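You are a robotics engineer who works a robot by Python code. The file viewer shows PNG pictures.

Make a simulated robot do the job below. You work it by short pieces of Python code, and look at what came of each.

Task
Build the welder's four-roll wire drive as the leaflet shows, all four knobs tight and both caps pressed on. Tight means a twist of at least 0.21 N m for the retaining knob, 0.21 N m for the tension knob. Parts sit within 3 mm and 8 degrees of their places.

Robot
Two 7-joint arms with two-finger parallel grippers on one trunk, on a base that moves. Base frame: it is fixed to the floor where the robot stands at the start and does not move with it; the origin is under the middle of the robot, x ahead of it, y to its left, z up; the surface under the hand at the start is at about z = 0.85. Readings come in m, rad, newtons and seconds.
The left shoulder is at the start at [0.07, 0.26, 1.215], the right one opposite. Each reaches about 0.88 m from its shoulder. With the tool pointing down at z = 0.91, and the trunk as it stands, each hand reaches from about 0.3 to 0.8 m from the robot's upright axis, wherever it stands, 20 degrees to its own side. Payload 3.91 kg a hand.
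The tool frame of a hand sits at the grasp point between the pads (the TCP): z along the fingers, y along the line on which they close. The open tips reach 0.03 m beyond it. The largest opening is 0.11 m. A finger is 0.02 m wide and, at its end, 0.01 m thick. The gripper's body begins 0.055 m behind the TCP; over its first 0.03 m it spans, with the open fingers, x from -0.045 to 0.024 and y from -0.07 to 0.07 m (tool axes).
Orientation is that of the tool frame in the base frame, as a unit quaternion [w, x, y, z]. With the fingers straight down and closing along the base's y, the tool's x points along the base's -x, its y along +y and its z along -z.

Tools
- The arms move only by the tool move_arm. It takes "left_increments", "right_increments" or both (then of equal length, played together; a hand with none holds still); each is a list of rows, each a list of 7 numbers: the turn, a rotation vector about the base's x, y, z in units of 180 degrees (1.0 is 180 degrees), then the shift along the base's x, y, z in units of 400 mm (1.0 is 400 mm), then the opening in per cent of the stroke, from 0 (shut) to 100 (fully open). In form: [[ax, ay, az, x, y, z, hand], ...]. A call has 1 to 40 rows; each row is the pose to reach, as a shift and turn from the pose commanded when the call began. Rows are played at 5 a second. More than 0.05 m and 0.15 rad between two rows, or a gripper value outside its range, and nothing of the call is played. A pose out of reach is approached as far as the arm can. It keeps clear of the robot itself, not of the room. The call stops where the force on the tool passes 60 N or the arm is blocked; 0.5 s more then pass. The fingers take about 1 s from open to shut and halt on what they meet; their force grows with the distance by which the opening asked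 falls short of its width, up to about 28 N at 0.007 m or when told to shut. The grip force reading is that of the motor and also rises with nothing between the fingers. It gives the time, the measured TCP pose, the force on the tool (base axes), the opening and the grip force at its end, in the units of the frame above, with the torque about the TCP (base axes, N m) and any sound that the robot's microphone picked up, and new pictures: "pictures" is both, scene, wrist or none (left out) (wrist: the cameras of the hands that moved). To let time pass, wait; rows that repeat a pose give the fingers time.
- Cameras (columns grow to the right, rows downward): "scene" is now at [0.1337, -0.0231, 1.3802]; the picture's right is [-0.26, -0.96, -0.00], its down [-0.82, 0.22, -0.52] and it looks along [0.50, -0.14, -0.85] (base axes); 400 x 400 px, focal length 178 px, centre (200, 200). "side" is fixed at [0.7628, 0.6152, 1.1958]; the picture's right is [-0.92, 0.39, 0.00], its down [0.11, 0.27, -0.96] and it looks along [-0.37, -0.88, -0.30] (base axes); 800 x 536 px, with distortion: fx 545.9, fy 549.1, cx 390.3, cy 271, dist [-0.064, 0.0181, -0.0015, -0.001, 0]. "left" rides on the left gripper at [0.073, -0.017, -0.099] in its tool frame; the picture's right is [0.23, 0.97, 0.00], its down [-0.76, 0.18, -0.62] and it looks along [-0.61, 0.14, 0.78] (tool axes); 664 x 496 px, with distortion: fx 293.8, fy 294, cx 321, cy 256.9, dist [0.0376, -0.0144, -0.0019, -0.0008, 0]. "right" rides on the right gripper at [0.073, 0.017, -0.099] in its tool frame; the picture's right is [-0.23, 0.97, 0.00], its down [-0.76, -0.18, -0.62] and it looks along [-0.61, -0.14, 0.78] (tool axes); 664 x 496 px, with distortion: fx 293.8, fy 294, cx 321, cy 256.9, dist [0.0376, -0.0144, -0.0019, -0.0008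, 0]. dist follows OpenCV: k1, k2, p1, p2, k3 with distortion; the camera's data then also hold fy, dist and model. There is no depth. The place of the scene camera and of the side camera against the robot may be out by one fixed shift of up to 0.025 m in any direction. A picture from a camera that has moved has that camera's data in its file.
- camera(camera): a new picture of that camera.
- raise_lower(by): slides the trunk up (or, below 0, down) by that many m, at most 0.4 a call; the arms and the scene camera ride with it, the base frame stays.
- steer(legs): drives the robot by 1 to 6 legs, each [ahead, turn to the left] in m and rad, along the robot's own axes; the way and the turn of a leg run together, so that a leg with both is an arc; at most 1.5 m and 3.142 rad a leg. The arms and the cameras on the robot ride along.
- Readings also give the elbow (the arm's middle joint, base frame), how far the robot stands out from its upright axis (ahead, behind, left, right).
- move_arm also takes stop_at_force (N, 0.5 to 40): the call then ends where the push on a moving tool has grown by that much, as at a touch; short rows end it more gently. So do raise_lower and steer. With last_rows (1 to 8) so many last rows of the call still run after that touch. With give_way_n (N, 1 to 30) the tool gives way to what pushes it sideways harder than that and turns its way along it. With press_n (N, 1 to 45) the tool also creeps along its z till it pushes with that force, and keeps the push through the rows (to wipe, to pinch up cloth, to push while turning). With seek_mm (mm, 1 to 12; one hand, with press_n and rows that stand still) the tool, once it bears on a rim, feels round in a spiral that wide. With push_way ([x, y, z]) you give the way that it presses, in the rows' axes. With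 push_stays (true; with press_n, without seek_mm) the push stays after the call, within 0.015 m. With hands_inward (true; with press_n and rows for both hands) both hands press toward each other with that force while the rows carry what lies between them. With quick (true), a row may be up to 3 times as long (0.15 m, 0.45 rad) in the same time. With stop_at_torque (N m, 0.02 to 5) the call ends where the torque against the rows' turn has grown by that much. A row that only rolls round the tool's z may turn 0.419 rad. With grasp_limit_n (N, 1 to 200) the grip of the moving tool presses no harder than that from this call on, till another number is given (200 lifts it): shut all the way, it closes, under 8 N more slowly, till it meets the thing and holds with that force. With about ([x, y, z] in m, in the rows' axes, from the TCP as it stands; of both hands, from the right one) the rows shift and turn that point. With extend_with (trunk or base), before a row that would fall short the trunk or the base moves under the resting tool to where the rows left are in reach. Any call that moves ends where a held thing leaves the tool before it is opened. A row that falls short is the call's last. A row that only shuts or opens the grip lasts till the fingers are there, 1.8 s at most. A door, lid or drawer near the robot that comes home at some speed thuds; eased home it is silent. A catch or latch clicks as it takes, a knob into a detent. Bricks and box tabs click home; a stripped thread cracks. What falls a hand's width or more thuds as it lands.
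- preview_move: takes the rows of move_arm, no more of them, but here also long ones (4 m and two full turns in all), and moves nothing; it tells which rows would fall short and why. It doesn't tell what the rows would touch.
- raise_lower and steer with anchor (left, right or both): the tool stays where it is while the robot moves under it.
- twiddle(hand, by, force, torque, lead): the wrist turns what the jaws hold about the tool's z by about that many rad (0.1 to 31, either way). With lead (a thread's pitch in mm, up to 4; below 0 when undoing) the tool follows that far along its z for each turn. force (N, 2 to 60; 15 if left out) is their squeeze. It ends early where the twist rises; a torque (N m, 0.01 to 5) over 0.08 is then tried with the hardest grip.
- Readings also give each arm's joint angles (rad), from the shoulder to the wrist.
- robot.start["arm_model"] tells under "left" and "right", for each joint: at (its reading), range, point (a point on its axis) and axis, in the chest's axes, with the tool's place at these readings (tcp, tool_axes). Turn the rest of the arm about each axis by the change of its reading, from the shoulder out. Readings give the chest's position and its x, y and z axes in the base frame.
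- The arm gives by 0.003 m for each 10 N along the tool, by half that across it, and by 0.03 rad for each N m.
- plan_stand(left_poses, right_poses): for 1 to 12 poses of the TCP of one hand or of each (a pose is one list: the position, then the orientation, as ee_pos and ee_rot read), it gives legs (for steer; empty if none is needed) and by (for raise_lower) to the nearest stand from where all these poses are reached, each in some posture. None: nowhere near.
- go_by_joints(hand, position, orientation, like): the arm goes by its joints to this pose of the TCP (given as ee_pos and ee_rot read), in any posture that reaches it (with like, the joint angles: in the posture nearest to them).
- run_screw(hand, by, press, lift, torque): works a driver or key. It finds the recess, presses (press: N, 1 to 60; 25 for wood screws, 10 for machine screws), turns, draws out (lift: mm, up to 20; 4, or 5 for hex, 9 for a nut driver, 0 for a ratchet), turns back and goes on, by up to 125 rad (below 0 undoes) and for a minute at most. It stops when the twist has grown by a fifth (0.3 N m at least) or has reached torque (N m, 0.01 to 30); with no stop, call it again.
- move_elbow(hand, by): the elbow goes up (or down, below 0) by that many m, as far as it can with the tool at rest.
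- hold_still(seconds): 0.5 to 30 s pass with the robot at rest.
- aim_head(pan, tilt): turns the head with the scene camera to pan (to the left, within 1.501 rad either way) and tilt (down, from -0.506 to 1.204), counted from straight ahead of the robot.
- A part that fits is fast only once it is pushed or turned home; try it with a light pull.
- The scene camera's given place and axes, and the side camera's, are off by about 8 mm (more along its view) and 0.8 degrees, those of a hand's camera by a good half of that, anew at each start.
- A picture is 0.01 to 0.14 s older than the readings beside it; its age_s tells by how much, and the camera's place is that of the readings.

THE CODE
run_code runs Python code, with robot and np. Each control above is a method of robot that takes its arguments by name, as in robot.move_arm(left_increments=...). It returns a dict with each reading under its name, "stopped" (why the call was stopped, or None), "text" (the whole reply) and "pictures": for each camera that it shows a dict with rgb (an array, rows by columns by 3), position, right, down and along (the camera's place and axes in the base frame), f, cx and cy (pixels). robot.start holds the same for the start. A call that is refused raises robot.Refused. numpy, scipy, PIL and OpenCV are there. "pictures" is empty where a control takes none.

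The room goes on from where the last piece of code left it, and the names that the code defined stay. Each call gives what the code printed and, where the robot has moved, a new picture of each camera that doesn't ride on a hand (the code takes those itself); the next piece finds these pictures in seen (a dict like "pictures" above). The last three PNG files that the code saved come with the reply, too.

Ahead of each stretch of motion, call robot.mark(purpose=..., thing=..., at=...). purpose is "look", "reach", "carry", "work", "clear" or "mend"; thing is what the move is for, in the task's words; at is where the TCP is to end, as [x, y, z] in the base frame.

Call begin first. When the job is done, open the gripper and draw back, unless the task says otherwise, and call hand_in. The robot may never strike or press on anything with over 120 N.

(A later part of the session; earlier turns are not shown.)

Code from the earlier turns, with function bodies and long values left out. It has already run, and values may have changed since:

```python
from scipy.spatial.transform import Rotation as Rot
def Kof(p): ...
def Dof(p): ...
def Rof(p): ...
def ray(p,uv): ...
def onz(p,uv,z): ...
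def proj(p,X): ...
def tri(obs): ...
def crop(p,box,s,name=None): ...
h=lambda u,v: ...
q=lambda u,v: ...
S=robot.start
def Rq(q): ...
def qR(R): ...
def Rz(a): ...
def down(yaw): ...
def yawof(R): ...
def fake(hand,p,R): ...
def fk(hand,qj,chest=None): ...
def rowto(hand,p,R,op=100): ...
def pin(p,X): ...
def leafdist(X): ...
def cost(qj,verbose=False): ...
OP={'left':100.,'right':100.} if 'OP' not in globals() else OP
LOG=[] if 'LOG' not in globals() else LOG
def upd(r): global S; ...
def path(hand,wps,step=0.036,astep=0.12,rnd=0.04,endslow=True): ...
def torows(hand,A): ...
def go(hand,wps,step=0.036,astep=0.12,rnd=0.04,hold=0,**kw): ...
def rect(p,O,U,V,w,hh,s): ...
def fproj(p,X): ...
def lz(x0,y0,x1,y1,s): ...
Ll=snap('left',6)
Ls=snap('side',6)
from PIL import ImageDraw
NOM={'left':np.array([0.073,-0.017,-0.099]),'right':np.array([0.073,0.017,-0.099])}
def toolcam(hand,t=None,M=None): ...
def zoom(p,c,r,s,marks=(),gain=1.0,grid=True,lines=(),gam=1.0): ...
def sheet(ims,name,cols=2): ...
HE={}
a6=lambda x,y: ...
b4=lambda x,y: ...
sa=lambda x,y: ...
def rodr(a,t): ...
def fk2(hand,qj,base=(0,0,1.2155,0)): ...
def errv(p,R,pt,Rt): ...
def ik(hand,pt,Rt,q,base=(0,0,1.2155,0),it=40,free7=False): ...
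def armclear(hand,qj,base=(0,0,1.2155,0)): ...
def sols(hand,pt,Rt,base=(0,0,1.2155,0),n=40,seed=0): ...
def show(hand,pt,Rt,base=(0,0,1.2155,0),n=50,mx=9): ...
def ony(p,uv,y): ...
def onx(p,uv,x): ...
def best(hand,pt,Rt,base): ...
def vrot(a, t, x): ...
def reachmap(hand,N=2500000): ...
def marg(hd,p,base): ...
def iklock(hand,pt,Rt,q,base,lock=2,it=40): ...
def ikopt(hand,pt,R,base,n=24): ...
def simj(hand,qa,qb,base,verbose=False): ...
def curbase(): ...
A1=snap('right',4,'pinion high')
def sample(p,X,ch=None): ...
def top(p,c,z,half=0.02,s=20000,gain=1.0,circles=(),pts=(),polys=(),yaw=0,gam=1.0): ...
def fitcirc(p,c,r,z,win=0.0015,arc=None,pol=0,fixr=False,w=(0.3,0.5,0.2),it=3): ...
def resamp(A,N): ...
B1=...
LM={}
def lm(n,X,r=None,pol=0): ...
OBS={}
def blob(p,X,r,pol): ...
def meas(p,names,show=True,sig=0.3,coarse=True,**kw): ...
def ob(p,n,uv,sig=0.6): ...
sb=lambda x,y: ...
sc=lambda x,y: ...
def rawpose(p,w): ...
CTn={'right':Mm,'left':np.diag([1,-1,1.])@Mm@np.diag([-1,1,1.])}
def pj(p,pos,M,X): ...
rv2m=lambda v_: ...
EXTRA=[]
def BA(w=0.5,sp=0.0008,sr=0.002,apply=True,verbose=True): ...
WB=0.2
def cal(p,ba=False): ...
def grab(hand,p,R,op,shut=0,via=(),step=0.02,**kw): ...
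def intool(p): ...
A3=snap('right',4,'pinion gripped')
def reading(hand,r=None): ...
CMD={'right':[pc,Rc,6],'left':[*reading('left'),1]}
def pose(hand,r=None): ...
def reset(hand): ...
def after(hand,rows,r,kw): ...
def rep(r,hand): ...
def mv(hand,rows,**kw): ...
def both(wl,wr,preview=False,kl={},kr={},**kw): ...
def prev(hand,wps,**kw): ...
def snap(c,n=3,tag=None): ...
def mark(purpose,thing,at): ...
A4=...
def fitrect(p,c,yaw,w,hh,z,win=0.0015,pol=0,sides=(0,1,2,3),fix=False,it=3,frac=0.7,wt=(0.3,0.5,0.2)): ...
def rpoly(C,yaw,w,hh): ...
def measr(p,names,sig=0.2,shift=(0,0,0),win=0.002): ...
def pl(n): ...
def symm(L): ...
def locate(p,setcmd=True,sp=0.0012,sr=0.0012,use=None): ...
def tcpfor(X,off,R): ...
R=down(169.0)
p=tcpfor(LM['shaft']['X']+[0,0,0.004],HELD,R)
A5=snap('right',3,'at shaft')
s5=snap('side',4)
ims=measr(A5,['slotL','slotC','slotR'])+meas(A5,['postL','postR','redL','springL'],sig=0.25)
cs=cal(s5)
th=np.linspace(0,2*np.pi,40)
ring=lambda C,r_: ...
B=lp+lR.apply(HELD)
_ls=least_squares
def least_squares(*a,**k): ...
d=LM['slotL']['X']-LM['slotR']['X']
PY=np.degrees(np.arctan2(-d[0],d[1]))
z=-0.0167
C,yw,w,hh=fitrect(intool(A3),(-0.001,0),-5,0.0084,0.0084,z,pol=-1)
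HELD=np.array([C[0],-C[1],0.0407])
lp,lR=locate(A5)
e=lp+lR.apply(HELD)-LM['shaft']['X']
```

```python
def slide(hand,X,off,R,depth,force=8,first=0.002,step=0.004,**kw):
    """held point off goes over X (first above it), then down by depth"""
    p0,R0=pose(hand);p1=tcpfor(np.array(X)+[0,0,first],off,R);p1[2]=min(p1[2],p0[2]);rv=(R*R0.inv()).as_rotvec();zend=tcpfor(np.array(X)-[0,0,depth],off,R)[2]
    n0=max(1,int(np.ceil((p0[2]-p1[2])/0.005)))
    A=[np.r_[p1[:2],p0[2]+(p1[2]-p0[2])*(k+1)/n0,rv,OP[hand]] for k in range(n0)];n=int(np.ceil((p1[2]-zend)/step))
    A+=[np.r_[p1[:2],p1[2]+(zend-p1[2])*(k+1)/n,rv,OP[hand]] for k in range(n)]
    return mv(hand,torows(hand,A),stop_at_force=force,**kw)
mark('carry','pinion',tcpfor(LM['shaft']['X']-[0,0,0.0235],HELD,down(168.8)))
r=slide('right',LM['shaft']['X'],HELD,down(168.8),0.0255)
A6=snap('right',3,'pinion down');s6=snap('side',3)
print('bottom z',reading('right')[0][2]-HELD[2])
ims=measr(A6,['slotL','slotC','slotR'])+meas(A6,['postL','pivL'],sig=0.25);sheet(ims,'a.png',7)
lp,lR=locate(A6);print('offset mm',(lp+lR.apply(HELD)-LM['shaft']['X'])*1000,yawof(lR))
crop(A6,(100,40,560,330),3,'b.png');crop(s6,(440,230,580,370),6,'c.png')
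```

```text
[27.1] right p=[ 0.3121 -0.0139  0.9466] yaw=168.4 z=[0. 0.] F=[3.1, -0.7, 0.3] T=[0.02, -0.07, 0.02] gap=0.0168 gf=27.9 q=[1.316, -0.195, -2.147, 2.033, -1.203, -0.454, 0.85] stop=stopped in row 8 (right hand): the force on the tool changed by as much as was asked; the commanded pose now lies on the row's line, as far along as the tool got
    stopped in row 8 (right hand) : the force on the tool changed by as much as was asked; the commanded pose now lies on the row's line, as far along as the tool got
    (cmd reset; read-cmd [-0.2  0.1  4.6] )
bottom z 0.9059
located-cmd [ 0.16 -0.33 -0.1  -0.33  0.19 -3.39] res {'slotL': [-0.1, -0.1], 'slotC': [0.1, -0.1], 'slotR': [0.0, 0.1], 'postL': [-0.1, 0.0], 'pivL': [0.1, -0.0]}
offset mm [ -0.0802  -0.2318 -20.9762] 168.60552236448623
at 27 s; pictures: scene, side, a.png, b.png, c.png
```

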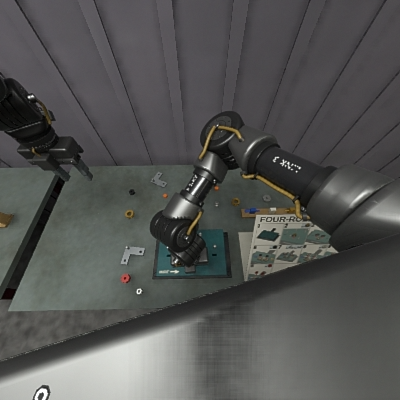

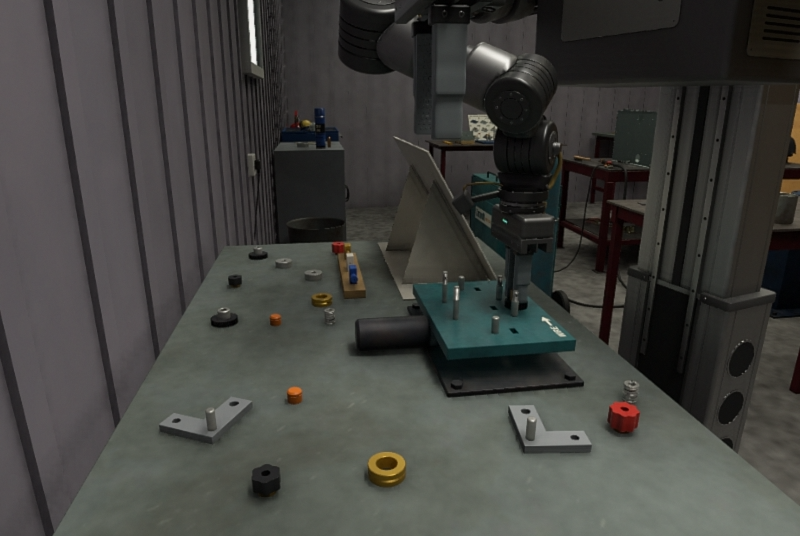

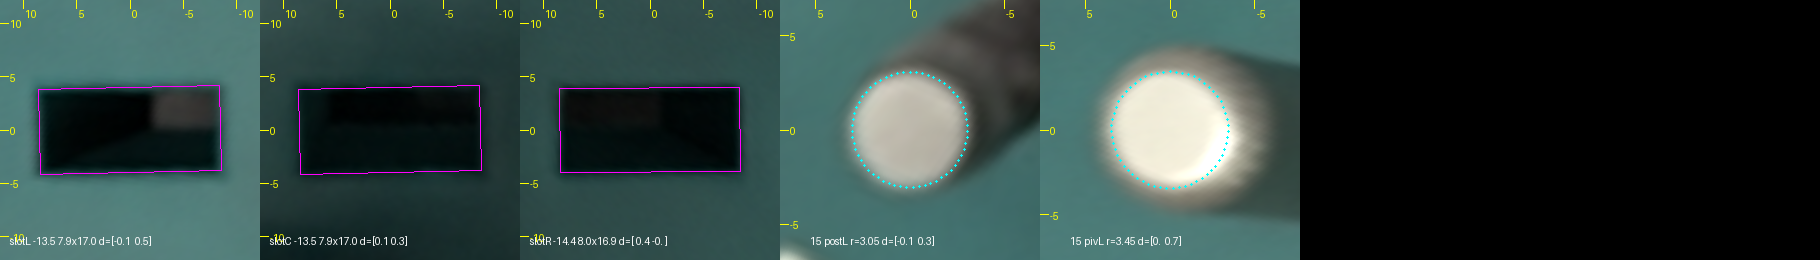

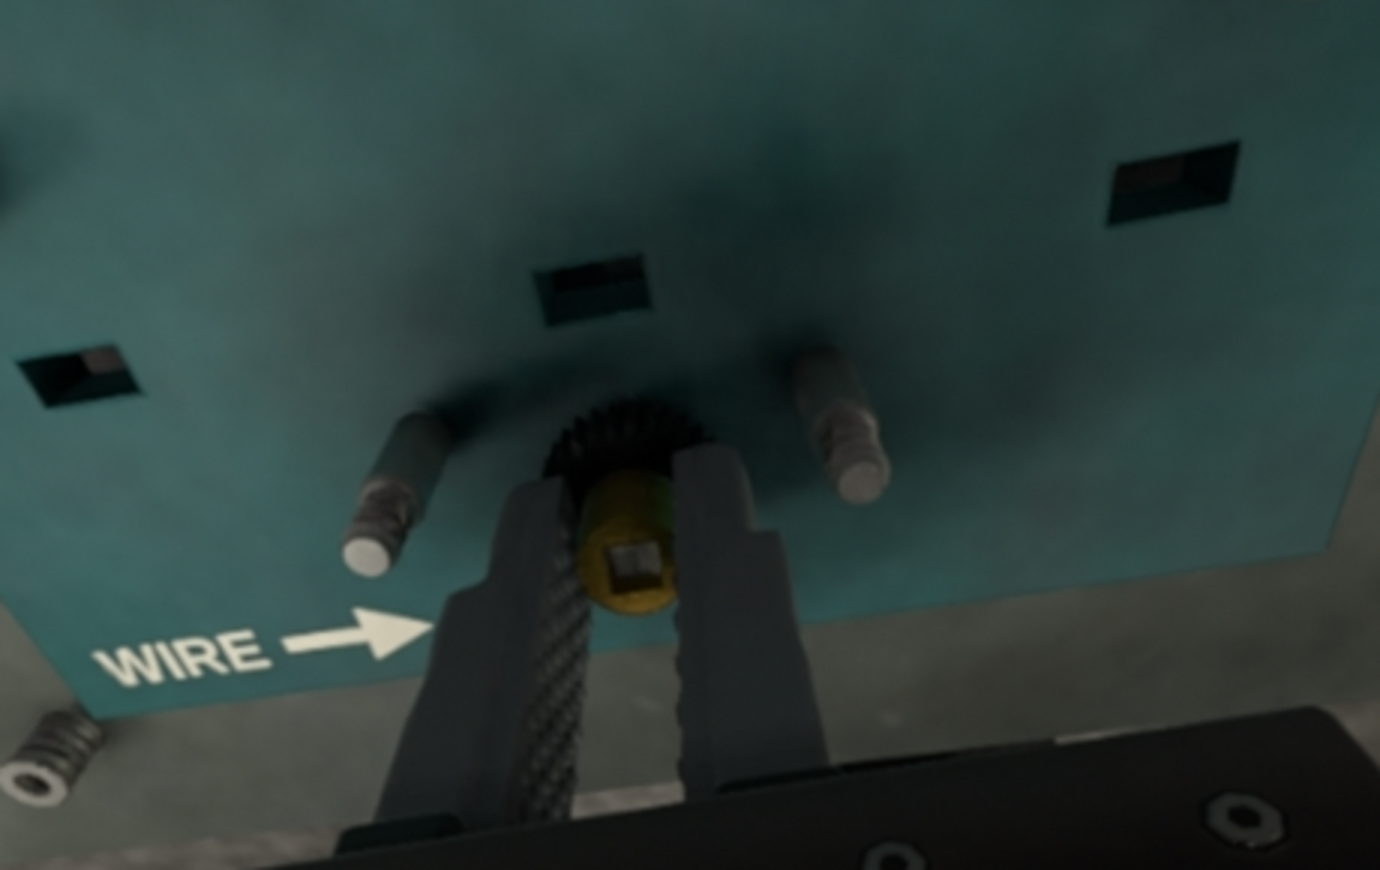

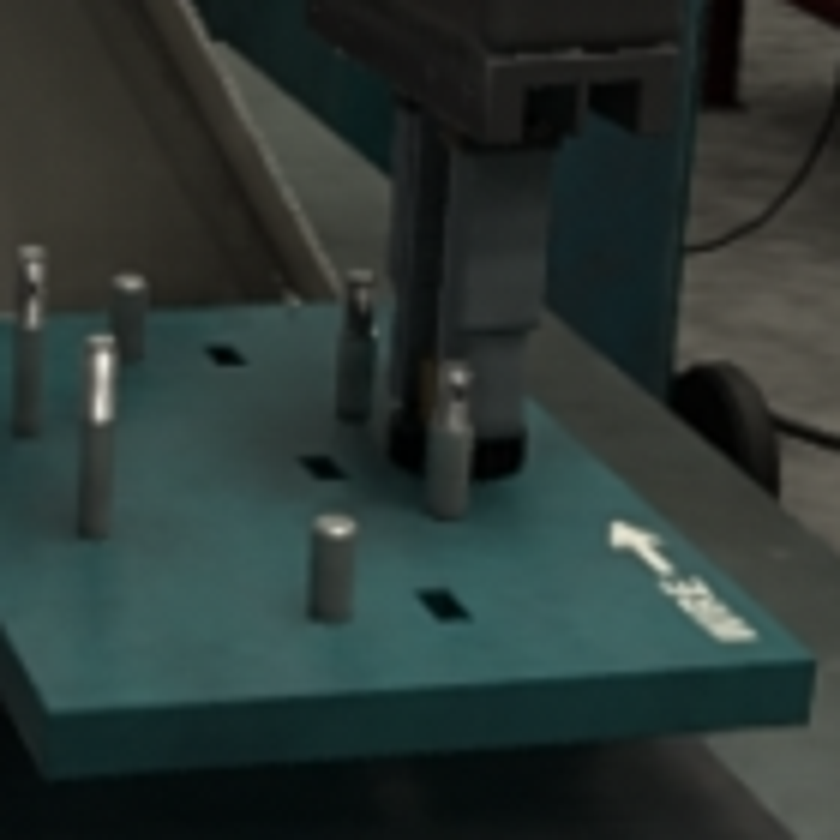

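```python
def still(hand,n,**kw): return mv(hand,[[0,0,0,0,0,0,OP[hand]]]*n,**kw)
mark('work','pinion',pose('right')[0]-[0,0,0.002])
r=still('right',4,press_n=10)
A7=snap('right',3,'pinion pressed')
measr(A7,['slotL','slotC','slotR']);meas(A7,['postL','pivL'],sig=0.25)
lp,lR=locate(A7);print('offset mm',(lp+lR.apply(HELD)-LM['shaft']['X'])*1000,yawof(lR))
sheet([top(intool(p),(0,0),-0.0167,half=0.025,s=14000,gain=2.2) for p in (A6,A7)],'a.png')
```

```text
[28.1] right p=[ 0.3121 -0.0139  0.9465] yaw=168.4 z=[0.    0.002] F=[1.9, -0.7, 10.8] T=[0.05, -0.03, -0.01] gap=0.0168 gf=28.2 q=[1.314, -0.194, -2.147, 2.033, -1.203, -0.454, 0.846] stop=None
    right_mean force : [2.89, -1.62, 7.96]
    (cmd reset; read-cmd [-0.2  0.3 -0. ] )
located-cmd [ 0.14 -0.31 -0.02  0.06 -0.28  0.22] res {'slotL': [-0.1, -0.1], 'slotC': [0.1, -0.0], 'slotR': [-0.0, -0.0], 'postL': [-0.0, 0.1], 'pivL': [0.1, 0.1]}
offset mm [ -0.0831  -0.2144 -20.9947] 168.61815386561062
at 28 s; pictures: scene, side, a.png
```

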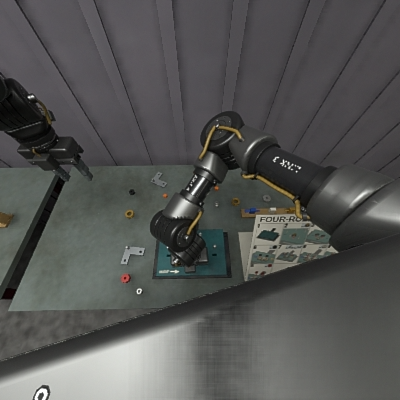

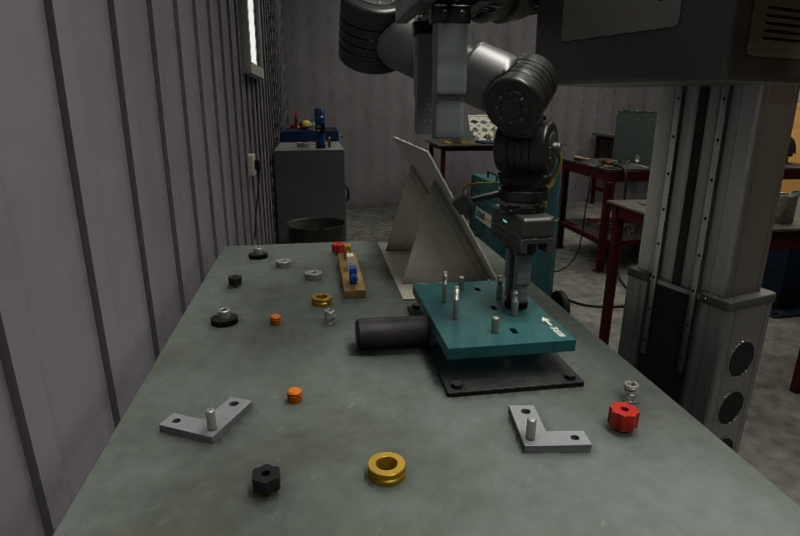

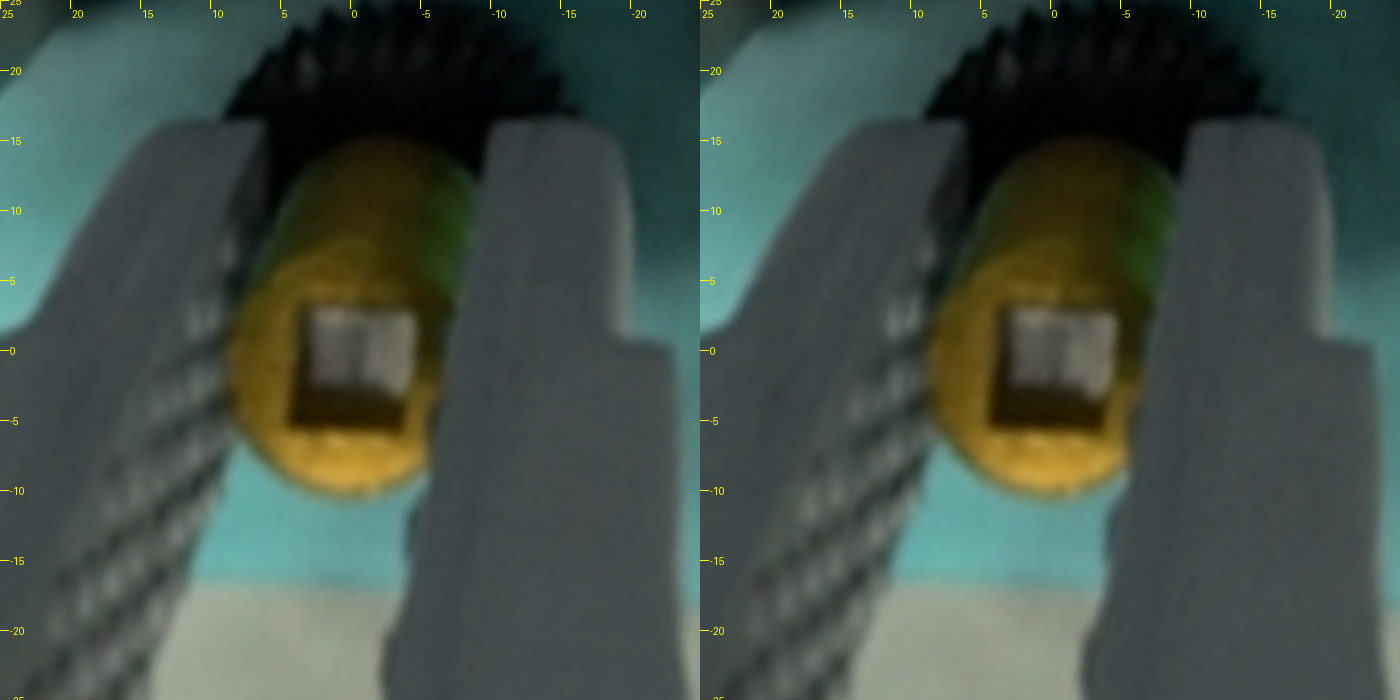

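```python
EB=Rz(PY).apply([1,0,0]);EA=Rz(PY).apply([0,-1,0])
def onb(p,uv,d):
    o,r_=ray(p,uv);return o+r_*(d-o@EB)/(r_@EB)
cs=cal(Ls);c1=cal(A1,True);cl=cal(Ll,True);cr=cal(LOG[1],True)
print('far edge',[round(onz(c,uv,0.85)@EB,3) for c,uv in[(c1,h(288,5)),(c1,h(203,440)),(cr,h(430,543)),(cr,h(1300,562)),(cl,h(10,367)),(cl,h(780,648))]])
for d in [0.83,0.86,0.89,0.92]:
    print(d,'A1',[round(onb(c1,h(*uv),d)@EA,3) for uv in[(120,319),(100,495),(100,672)]],'R0',[round(onb(cr,h(*uv),d)@EA,3) for uv in[(668,575),(843,562),(1230,620)]],'L',[round(onb(cl,h(*uv),d)@EA,3) for uv in[(40,478),(470,578),(651,630),(782,660)]],'side',[round(onb(cs,uv,d)@EA,3) for uv in[(25,335),(115,190),(153,150),(183,150),(203,150)]])
for n in['carrier1','carrier2','knobR','knobL','armFp','armFs','cap1','cap2']: print(n,round(LM[n]['X']@EB,3),round(LM[n]['X']@EA,3))
# hand's extent, from the side picture
p,R=pose('right');s7=snap('side',3)
L=[fproj(cs,[p+R.apply([x,0,-0.2]),p+R.apply([x,0,0.03])]) for x in(-0.05,0,0.05,0.1,0.125)]+[fproj(cs,[p+R.apply([-0.06,0,z]),p+R.apply([0.13,0,z])]) for z in(-0.05,-0.1,-0.15,-0.2)]
zoom(s7,(500,200),130,5,gain=2,lines=L).save('a.png')
```

```text
far edge [np.float64(0.826), np.float64(0.827), np.float64(0.828), np.float64(0.827), np.float64(0.827), np.float64(0.83)]
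0.83 A1 [np.float64(0.35), np.float64(0.229), np.float64(0.004)] R0 [np.float64(0.308), np.float64(0.116), np.float64(-0.249)] L [np.float64(0.246), np.float64(-0.075), np.float64(-0.277), np.float64(-0.461)] side [np.float64(-0.361), np.float64(-0.112), np.float64(0.068), np.float64(0.26), np.float64(0.446)]
0.86 A1 [np.float64(0.307), np.float64(0.163), np.float64(-0.106)] R0 [np.float64(0.305), np.float64(0.1), np.float64(-0.29)] L [np.float64(0.265), np.float64(-0.077), np.float64(-0.294), np.float64(-0.49)] side [np.float64(-0.307), np.float64(-0.026), np.float64(0.176), np.float64(0.392), np.float64(0.602)]
0.89 A1 [np.float64(0.264), np.float64(0.096), np.float64(-0.216)] R0 [np.float64(0.302), np.float64(0.084), np.float64(-0.332)] L [np.float64(0.284), np.float64(-0.08), np.float64(-0.311), np.float64(-0.519)] side [np.float64(-0.253), np.float64(0.06), np.float64(0.284), np.float64(0.525), np.float64(0.758)]
0.92 A1 [np.float64(0.22), np.float64(0.029), np.float64(-0.326)] R0 [np.float64(0.299), np.float64(0.067), np.float64(-0.374)] L [np.float64(0.302), np.float64(-0.083), np.float64(-0.327), np.float64(-0.547)] side [np.float64(-0.199), np.float64(0.145), np.float64(0.393), np.float64(0.657), np.float64(0.913)]
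carrier1 0.731 0.463
carrier2 0.75 0.068
knobR 0.757 0.256
knobL 0.65 -0.357
armFp 0.699 -0.21
armFs 0.758 -0.24
cap1 0.628 -0.195
cap2 0.666 0.051
at 28 s; pictures: a.png
```

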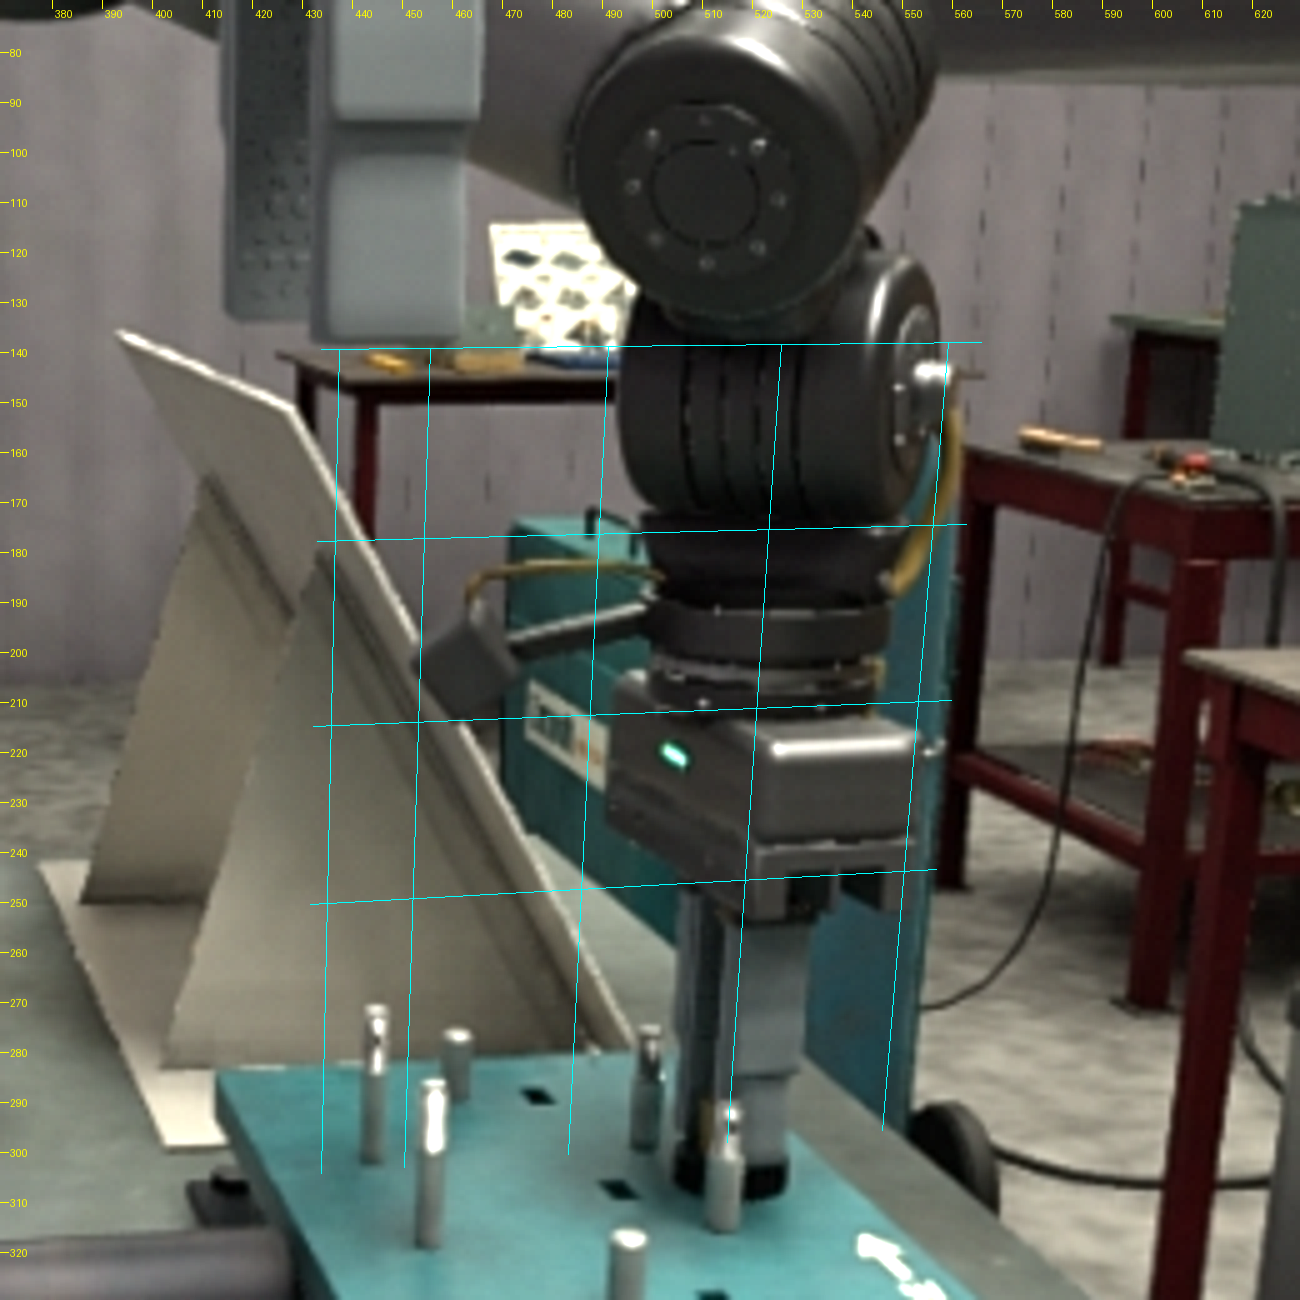

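```python
def leave(hand,op,wps,relief=0.0,up=0.05,**kw):
    """open where it stands (after easing the push), rise, then go on along wps"""
    p0,R0=pose(hand);pre=[]
    if relief>0: pre.append([0,0,0,0,0,relief/0.4,OP[hand]])
    pre.append([0,0,0,0,0,relief/0.4,op/1.1]);OP[hand]=op/1.1
    kk={k:kw.pop(k) for k in('step','astep','rnd') if k in kw}
    A=path(hand,[(p0+[0,0,up],R0,op)]+list(wps),**kk);A[:,2]+=relief
    rows=torows(hand,A)
    if kw.pop('preview',False):
        t=robot.preview_move(**{hand+'_increments':[[float(x) for x in r_] for r_ in rows]})['text'];print(len(rows),t);return 'short' not in t
    CMD[hand][0]=p0-[0,0,relief]
    return mv(hand,pre+rows,**kw)
def trunk(by):
    z0=S['chest position'][2];r=upd(robot.raise_lower(by=float(by)))
    for hd in CMD:
        p=CMD[hd][0]+[0,0,by];pr=reading(hd)[0];print(hd,'read-cmd',((pr-p)*1000).round(1));CMD[hd]=[(p+pr)/2,CMD[hd][1],2]
    print(S['chest position'],r.get('stopped'));return r
X=LM['carrier2']['X'];op0=OP['right']
wps=[((0.42,-0.09,1.03),down(150),36),((X[0]-0.003,X[1],1.045),down(120),40)]
ok=leave('right',27,wps,relief=0.003,up=0.075,rnd=[0.025,0.08],preview=True);OP['right']=op0
print(ikopt('right',[X[0],X[1],0.892],down(120),[0.057,0,1.315,0.002]),ikopt('right',[X[0],X[1],1.045],down(120),curbase()))
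if ok:
    mark('reach','gear carrier',[X[0],X[1],0.892])
    leave('right',27,wps,relief=0.003,up=0.075,rnd=[0.025,0.08])
    print(armclear('right',S['right_joint angles'],curbase()-[0,0,0.088,0]))
    trunk(-0.088)
    A8=snap('right',3,'over carrier2');crop(A8,(0,0,664,496),2,'a.png');s8=snap('side',3);crop(s8,(440,250,580,370),6,'c.png')
    sheet(meas(A8,['carrier2','cap2','rollR']),'b.png',4)
```

```text
17 every row is in reach
[ 1.4532  0.2265 -2.1174  0.8012 -1.061   0.2975  0.1634] [ 1.6061  0.271  -2.1652  0.9779 -1.0861  0.3437  0.2607]
[32.8] right p=[ 0.7044 -0.256   1.0466] yaw=119.7 z=[0.008 0.002] F=[0.3, 0.2, 0.4] T=[-0.03, -0.01, 0.01] gap=0.0399 gf=0.0 q=[1.587, 0.297, -2.112, 1.005, -1.107, 0.286, 0.255] stop=None
    read-cmd [-1.2  0.   1.6] [ 2.2 -8.2 -4.5]
0.2123731416186756
right read-cmd [-1.8  1.7  1.7]
left read-cmd [-0.7 -1.   2.7]
[0.0551, 0.0012, 1.3229] None
at 34 s; pictures: scene, side, a.png, c.png, b.png
```

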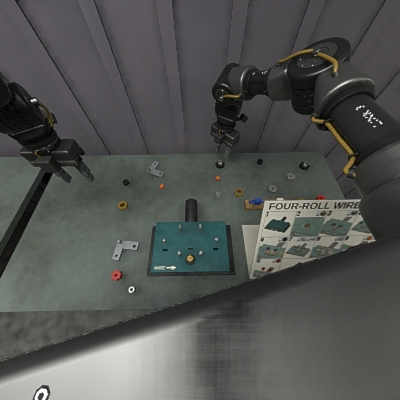

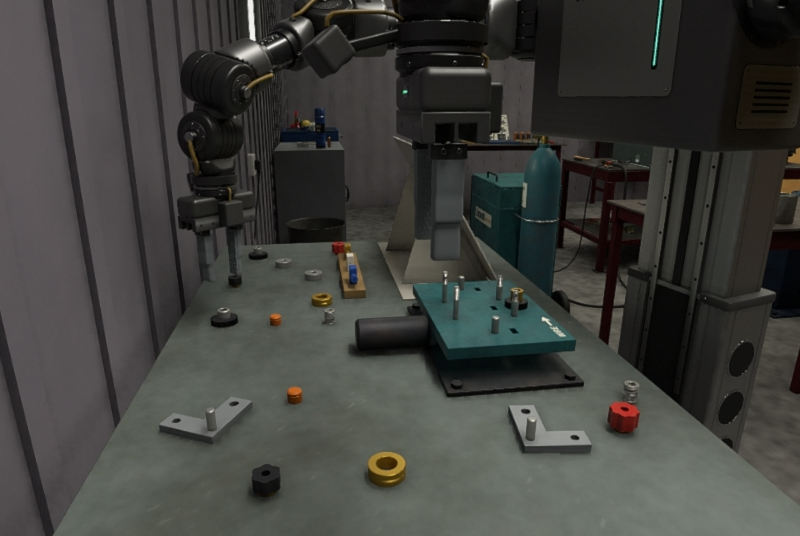

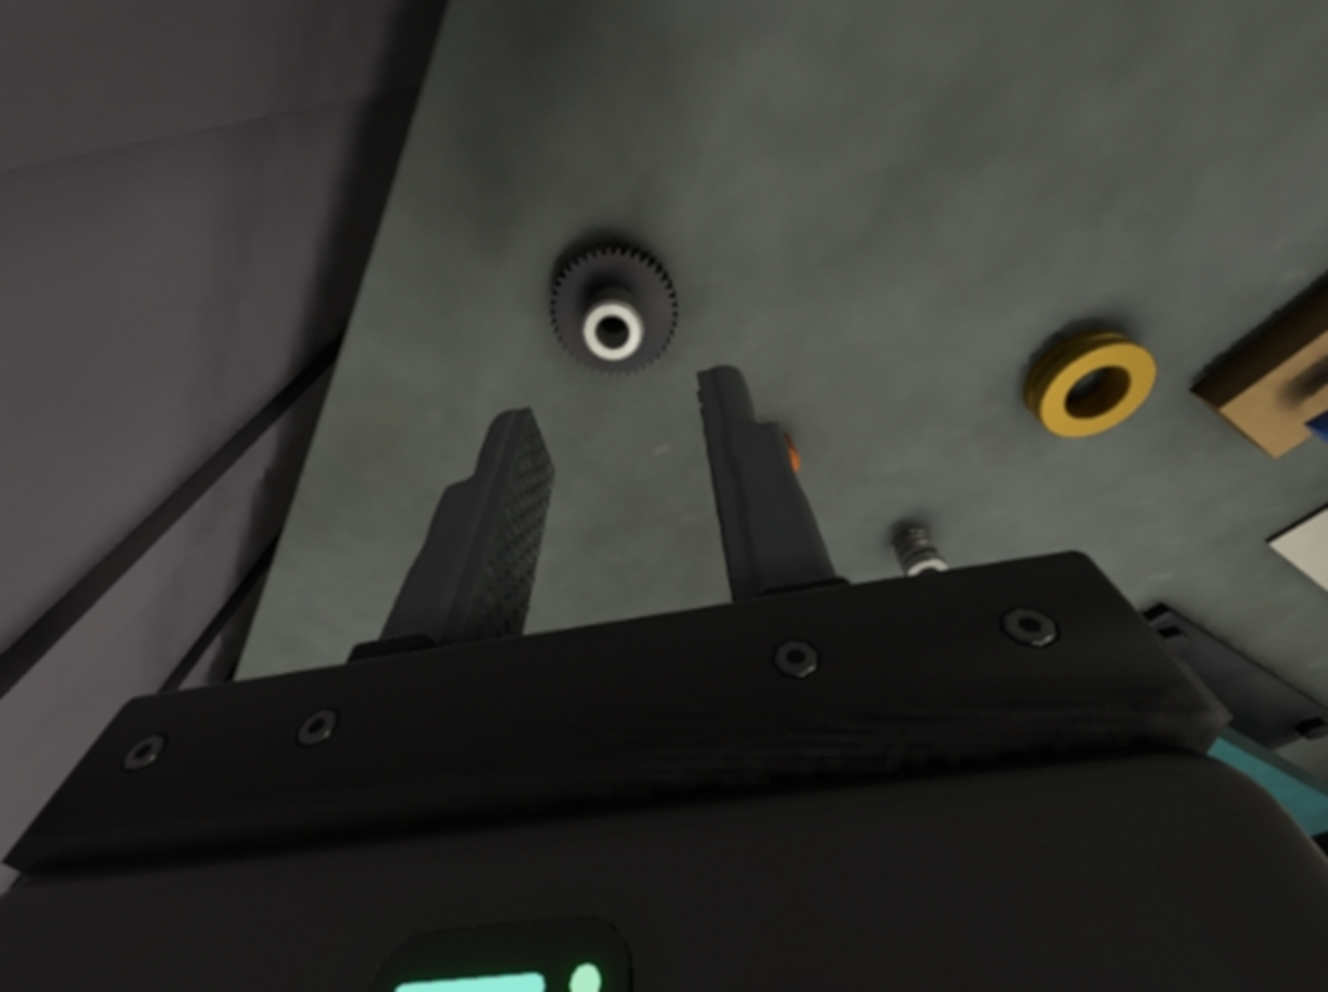

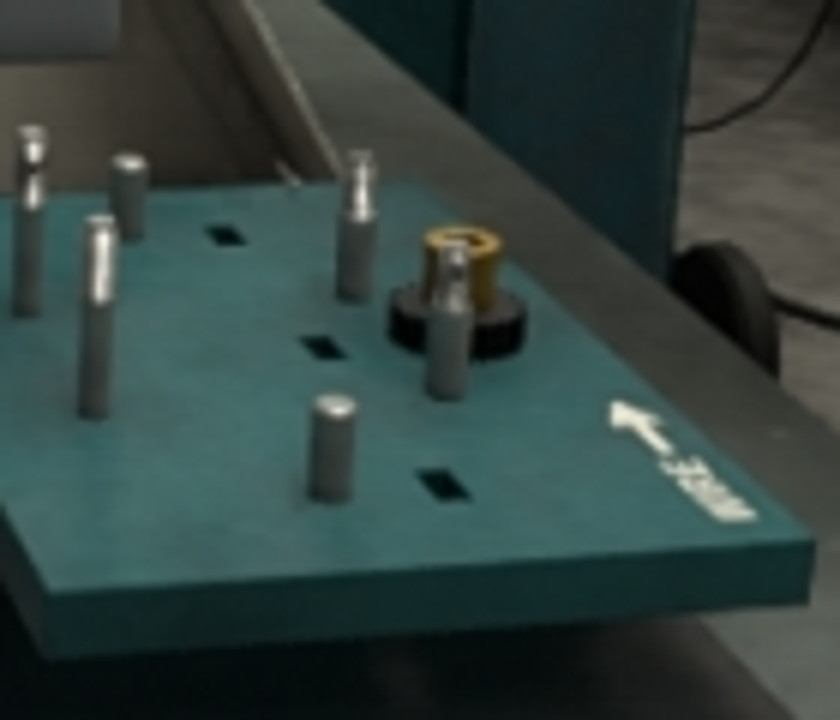

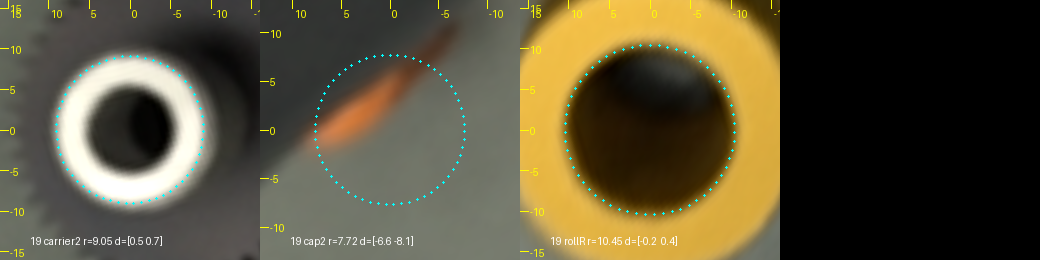

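```python
OBS.pop((A8['i'],'cap2'))
def fuse(p):
    """blend command, hand reading and camera place; the blend becomes the tracked pose"""
    Rc=Rot.from_matrix(Rof(p)@CTn[p['cam']].T);pc=p['position']-Rc.apply(NOM[p['cam']]);pr,Rr_=p['rd'];p['cmd']=(p['tp'],p['tR'])
    p['tp']=0.3*p['tp']+0.45*pr+0.25*pc;p['tR']=Rot.concatenate([p['tR'],Rr_,Rc]).mean(weights=[0.1,0.55,0.35]);p['fused']=True
    CMD[p['cam']]=[p['tp'].copy(),p['tR'],4];return p
_raw=rawpose
def rawpose(p,w): return (p['tp'],p['tR']) if p.get('fused') else _raw(p,w)
def look(hand,tag=None,n=3): return fuse(snap(hand,n,tag))
fuse(A8)
for n in('carrier1','carrier2'): LM[n].update(r=0.0054,pol=-1)
ims=meas(A8,['carrier2','rollR'],sig=0.2)
def where(p,n,z=None): return onz(cal(p,True),OBS[p['i'],n][0],LM[n]['X'][2] if z is None else z)
X=where(A8,'carrier2',0.872);print(X,pose('right')[0])
r=grab('right',(X[0],X[1],0.8925),down(120),34)
A9=look('right','carrier2 gripped');t=intool(A9);z=0.872-A9['tp'][2]
C,r_,e=fitcirc(t,(0,0),0.0054,z,pol=-1,win=0.0025);print(C,r_,e,A9['tp'])
sheet([top(t,(0,0),z,half=0.03,s=12000,gain=1.5,circles=[(C,r_),(C,0.009),(C-[0,0,0.012],0.01),(C-[0,0,0.012],0.023),(C-[0,0,0.022],0.023)]),top(cal(A8),X,X[2],half=0.03,s=12000,gain=1.5,circles=[(X,0.0054),(X-[0,0,0.012],0.01),(X-[0,0,0.012],0.023),(X-[0,0,0.022],0.023)])],'a.png')
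```

```text
[ 0.709 -0.255  0.872] [ 0.7037 -0.2551  0.9586]
[37.0] right p=[ 0.7099 -0.2558  0.8908] yaw=119.9 z=[-0.005  0.003] F=[-0.5, -0.1, 0.3] T=[0.01, 0.01, 0.0] gap=0.019 gf=28.2 q=[1.438, 0.201, -2.168, 0.752, -1.026, 0.347, 0.168] stop=None
    right_mean force : [0.03, 0.11, 0.27]
    read-cmd [ 0.9 -0.8 -1.7] [ 3.   5.2 -1.8]
[-0.0016  0.0003 -0.0195] 0.005669840106967604 0.03854412829650294 [ 0.7092 -0.256   0.8915]
at 37 s; pictures: scene, side, a.png
```

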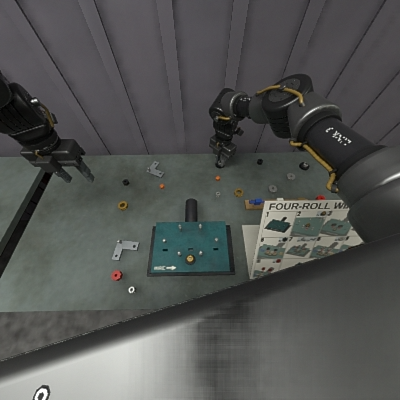

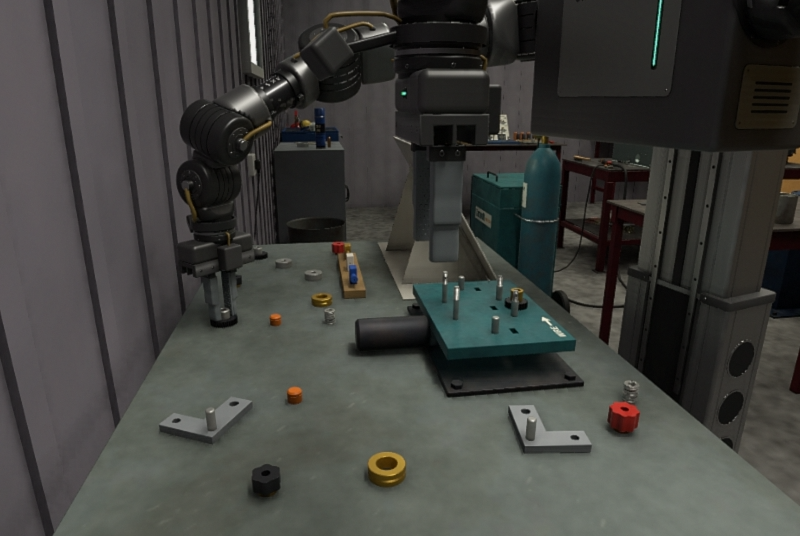

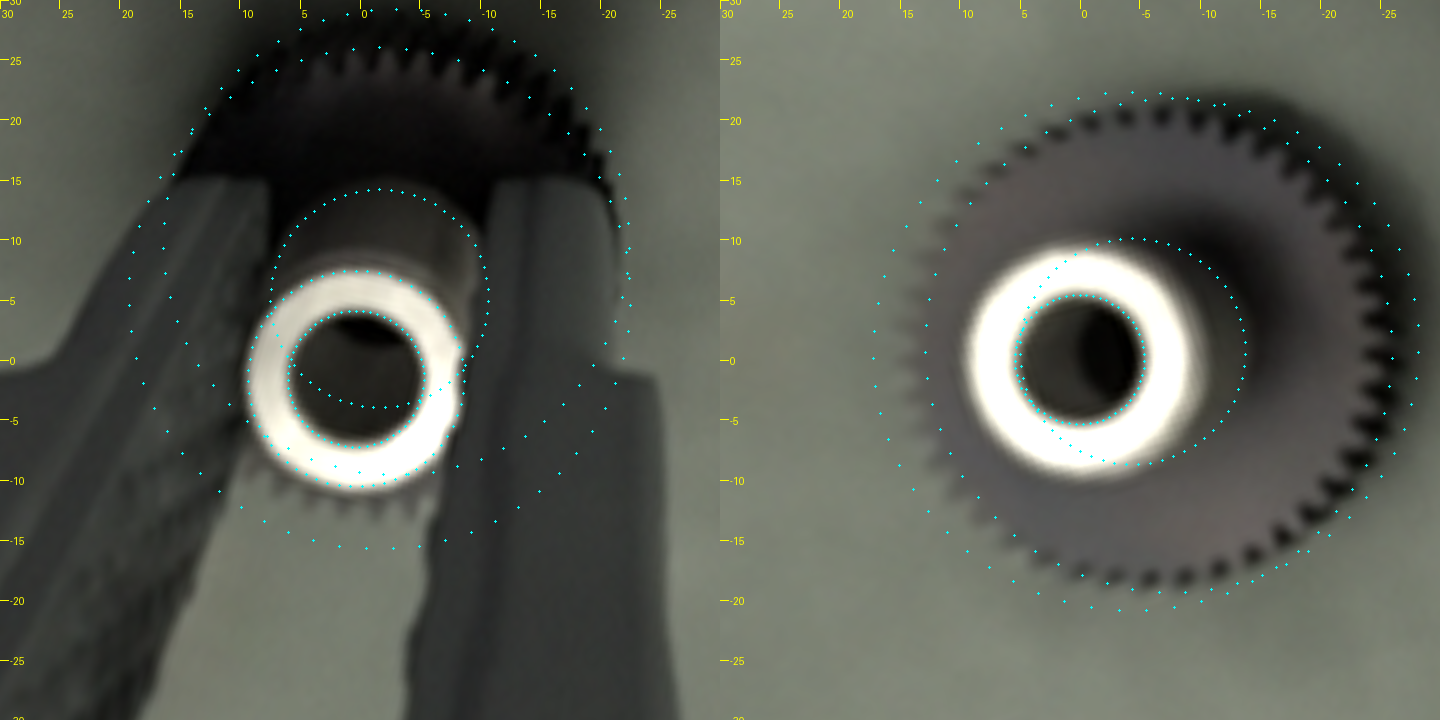

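```python
TAB=0.850
def heldcirc(p,ztop,r,pol,win=0.0025,c0=(0,0),**kw):
    t=intool(p);C,r_,e=fitcirc(t,c0,r,ztop,pol=pol,win=win,**kw);print('held',(C*1000).round(2),'r',round(r_*1000,2),'e',round(e,2))
    I=top(t,(0,0),ztop,half=0.028,s=10000,gain=1.6,circles=[(C,r_)]);return np.array([C[0],-C[1]]),I
ZT=0.874-A9['tp'][2];xy,I=heldcirc(A9,ZT,0.0055,-1);HELD=np.r_[xy,A9['tp'][2]-TAB];print(HELD)
R=down(135);X=LM['postR']['X'];p=tcpfor(X+[0,0,0.007],HELD,R)
wps=[((0.709,-0.256,0.96),None),((0.47,-0.11,1.02),down(130)),(p+[0,0,0.025],R),(p,R)]
if prev('right',wps,rnd=[0.04,0.08,0.025]):
    mark('carry','gear carrier',p-[0,0,0.045]);go('right',wps,rnd=[0.04,0.08,0.025])
    A10=look('right','carrier at postR');crop(A10,(0,0,664,330),2,'a.png')
    def vis(p,names,margin=12):
        c=cal(p);out=[]
        for n in names:
            uv=fproj(c,LM[n]['X'])[0];out.append((n,uv.round().tolist()))
        return out
    print(vis(A10,['slotL','slotC','slotR','pivL','pivR','postL','postR','studL','studR']))
```

```text
held [ -0.36  -0.05 -17.5 ] r 5.57 e 0.04
[-0.0004  0.0001  0.0415]
17 every row is in reach
[40.8] right p=[ 0.3162 -0.0507  0.9887] yaw=135.1 z=[ 0.002 -0.001] F=[-0.2, 0.0, -1.3] T=[0.01, 0.0, 0.01] gap=0.019 gf=27.8 q=[1.653, -0.159, -2.004, 2.4, -1.201, -0.265, 1.705] stop=None
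    read-cmd [-1.1 -0.  -1.2] [-0.8 -1.8  1.4]
[('slotL', [186.0, 252.0]), ('slotC', [255.0, 182.0]), ('slotR', [355.0, 81.0]), ('pivL', [137.0, 250.0]), ('pivR', [324.0, 32.0]), ('postL', [234.0, 262.0]), ('postR', [310.0, 196.0]), ('studL', [80.0, 173.0]), ('studR', [151.0, 55.0])]
at 41 s; pictures: scene, side, a.png
```

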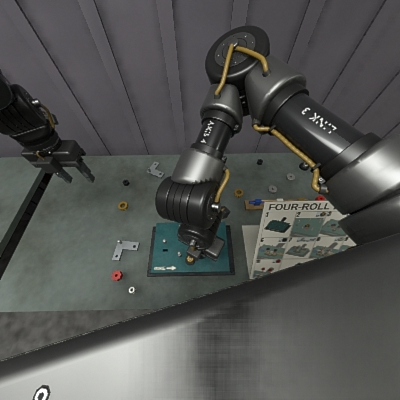

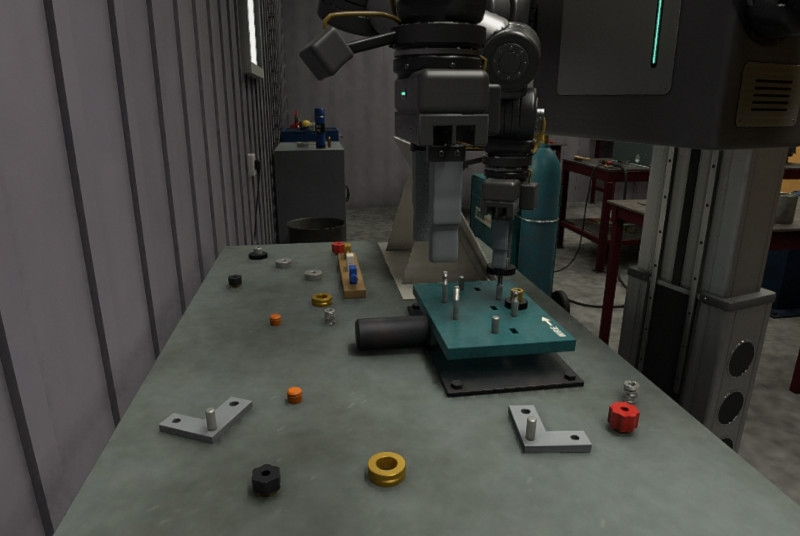

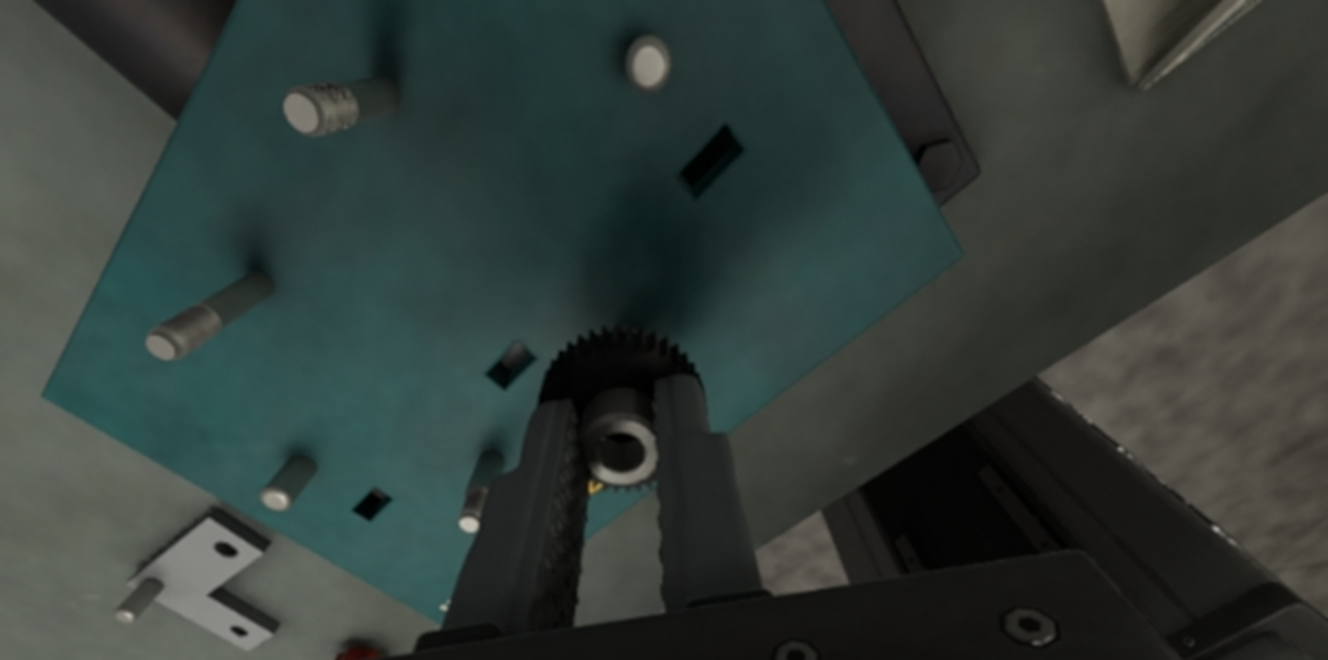

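```python
for n in('studL','studR'): LM[n].update(r=0.003,pol=1)
def plate(p,rects,circs,name='b.png',extra=()):
    ims=measr(p,rects)+meas(p,circs,sig=0.25,coarse=False)+list(extra);sheet(ims,name,min(7,len(ims)))
    return locate(p)
lp,lR=plate(A10,['slotL','slotC','slotR'],['pivR','studR','studL','postL'])
xy,I=heldcirc(A10,ZT,0.0055,-1);I.save('a.png');HELD[:2]=xy
print('offset mm',(lp+lR.apply(HELD)-LM['postR']['X'])*1000)
```

```text
located-cmd [-0.05 -0.27 -0.3   1.42 -0.22 -0.21] res {'slotL': [-0.1, 0.1], 'slotC': [-0.2, 0.2], 'slotR': [-0.1, -0.2], 'pivR': [0.1, -0.0], 'studR': [0.1, -0.1], 'studL': [0.3, -0.0], 'postL': [-0.1, 0.1]}
held [ -0.4  -0.1 -17.5] r 5.55 e 0.04
offset mm [-0.8391 -0.5919  6.2107]
at 41 s; pictures: b.png, a.png
```

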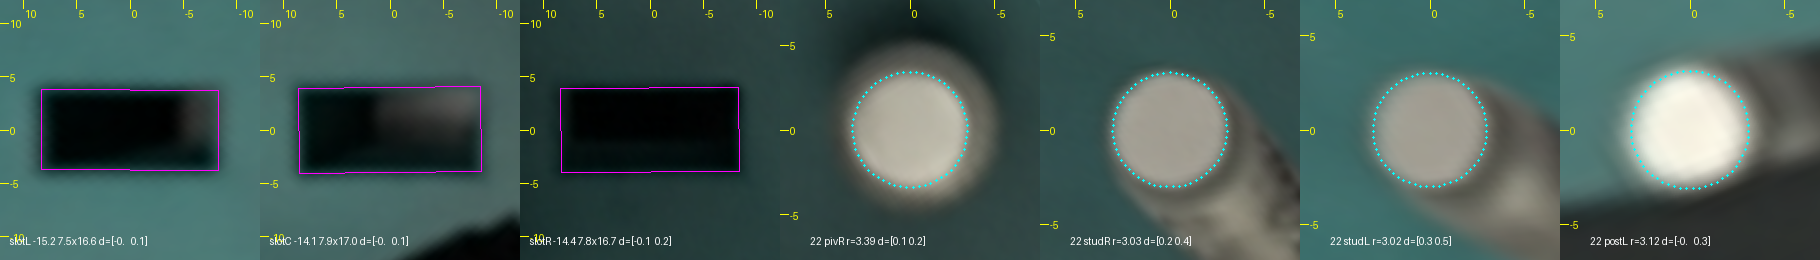

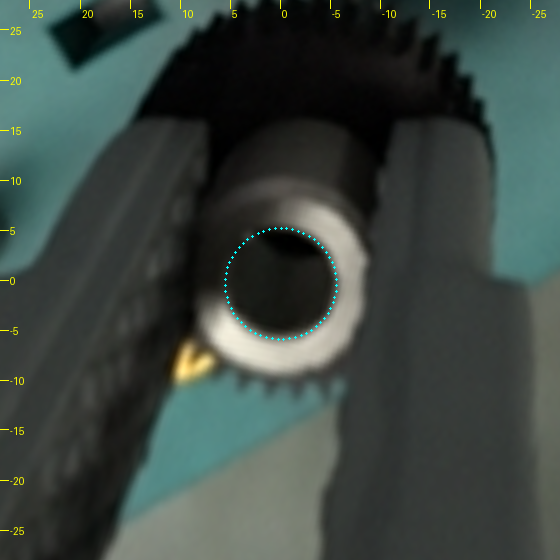

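```python
r=slide('right',LM['postR']['X'],HELD,down(135),0.041,step=0.005)
A11=look('right','carrier down')
lp,lR=plate(A11,['slotC','slotR'],['pivR','studR','studL'])
B=lp+lR.apply(HELD);print('offset mm',(B-LM['postR']['X'])*1000,'over plate',(B[2]-LM['slotC']['X'][2])*1000)
crop(A11,(100,40,560,330),3,'a.png');crop(snap('side'),(440,230,580,370),6,'c.png')
```

```text
[43.6] right p=[ 0.3177 -0.0503  0.9462] yaw=135.2 z=[ 0.002 -0.001] F=[-0.5, -0.6, 0.0] T=[-0.01, 0.03, 0.0] gap=0.019 gf=27.8 q=[1.566, -0.157, -2.077, 2.325, -1.192, -0.344, 1.632] stop=stopped in row 10 (right hand): the force on the tool changed by as much as was asked; the commanded pose now lies on the row's line, as far along as the tool got
    stopped in row 10 (right hand) : the force on the tool changed by as much as was asked; the commanded pose now lies on the row's line, as far along as the tool got
    (cmd reset; read-cmd [0.3 0.4 4.3] )
located-cmd [-0.05  0.02 -1.07  0.58  0.14 -0.52] res {'slotC': [-0.2, 0.2], 'slotR': [-0.1, -0.2], 'pivR': [0.2, 0.3], 'studR': [-0.0, -0.2], 'studL': [0.2, 0.0]}
offset mm [  0.3183   0.0551 -37.7014] over plate 0.1985049023337515
at 44 s; pictures: scene, side, b.png, a.png, c.png
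```

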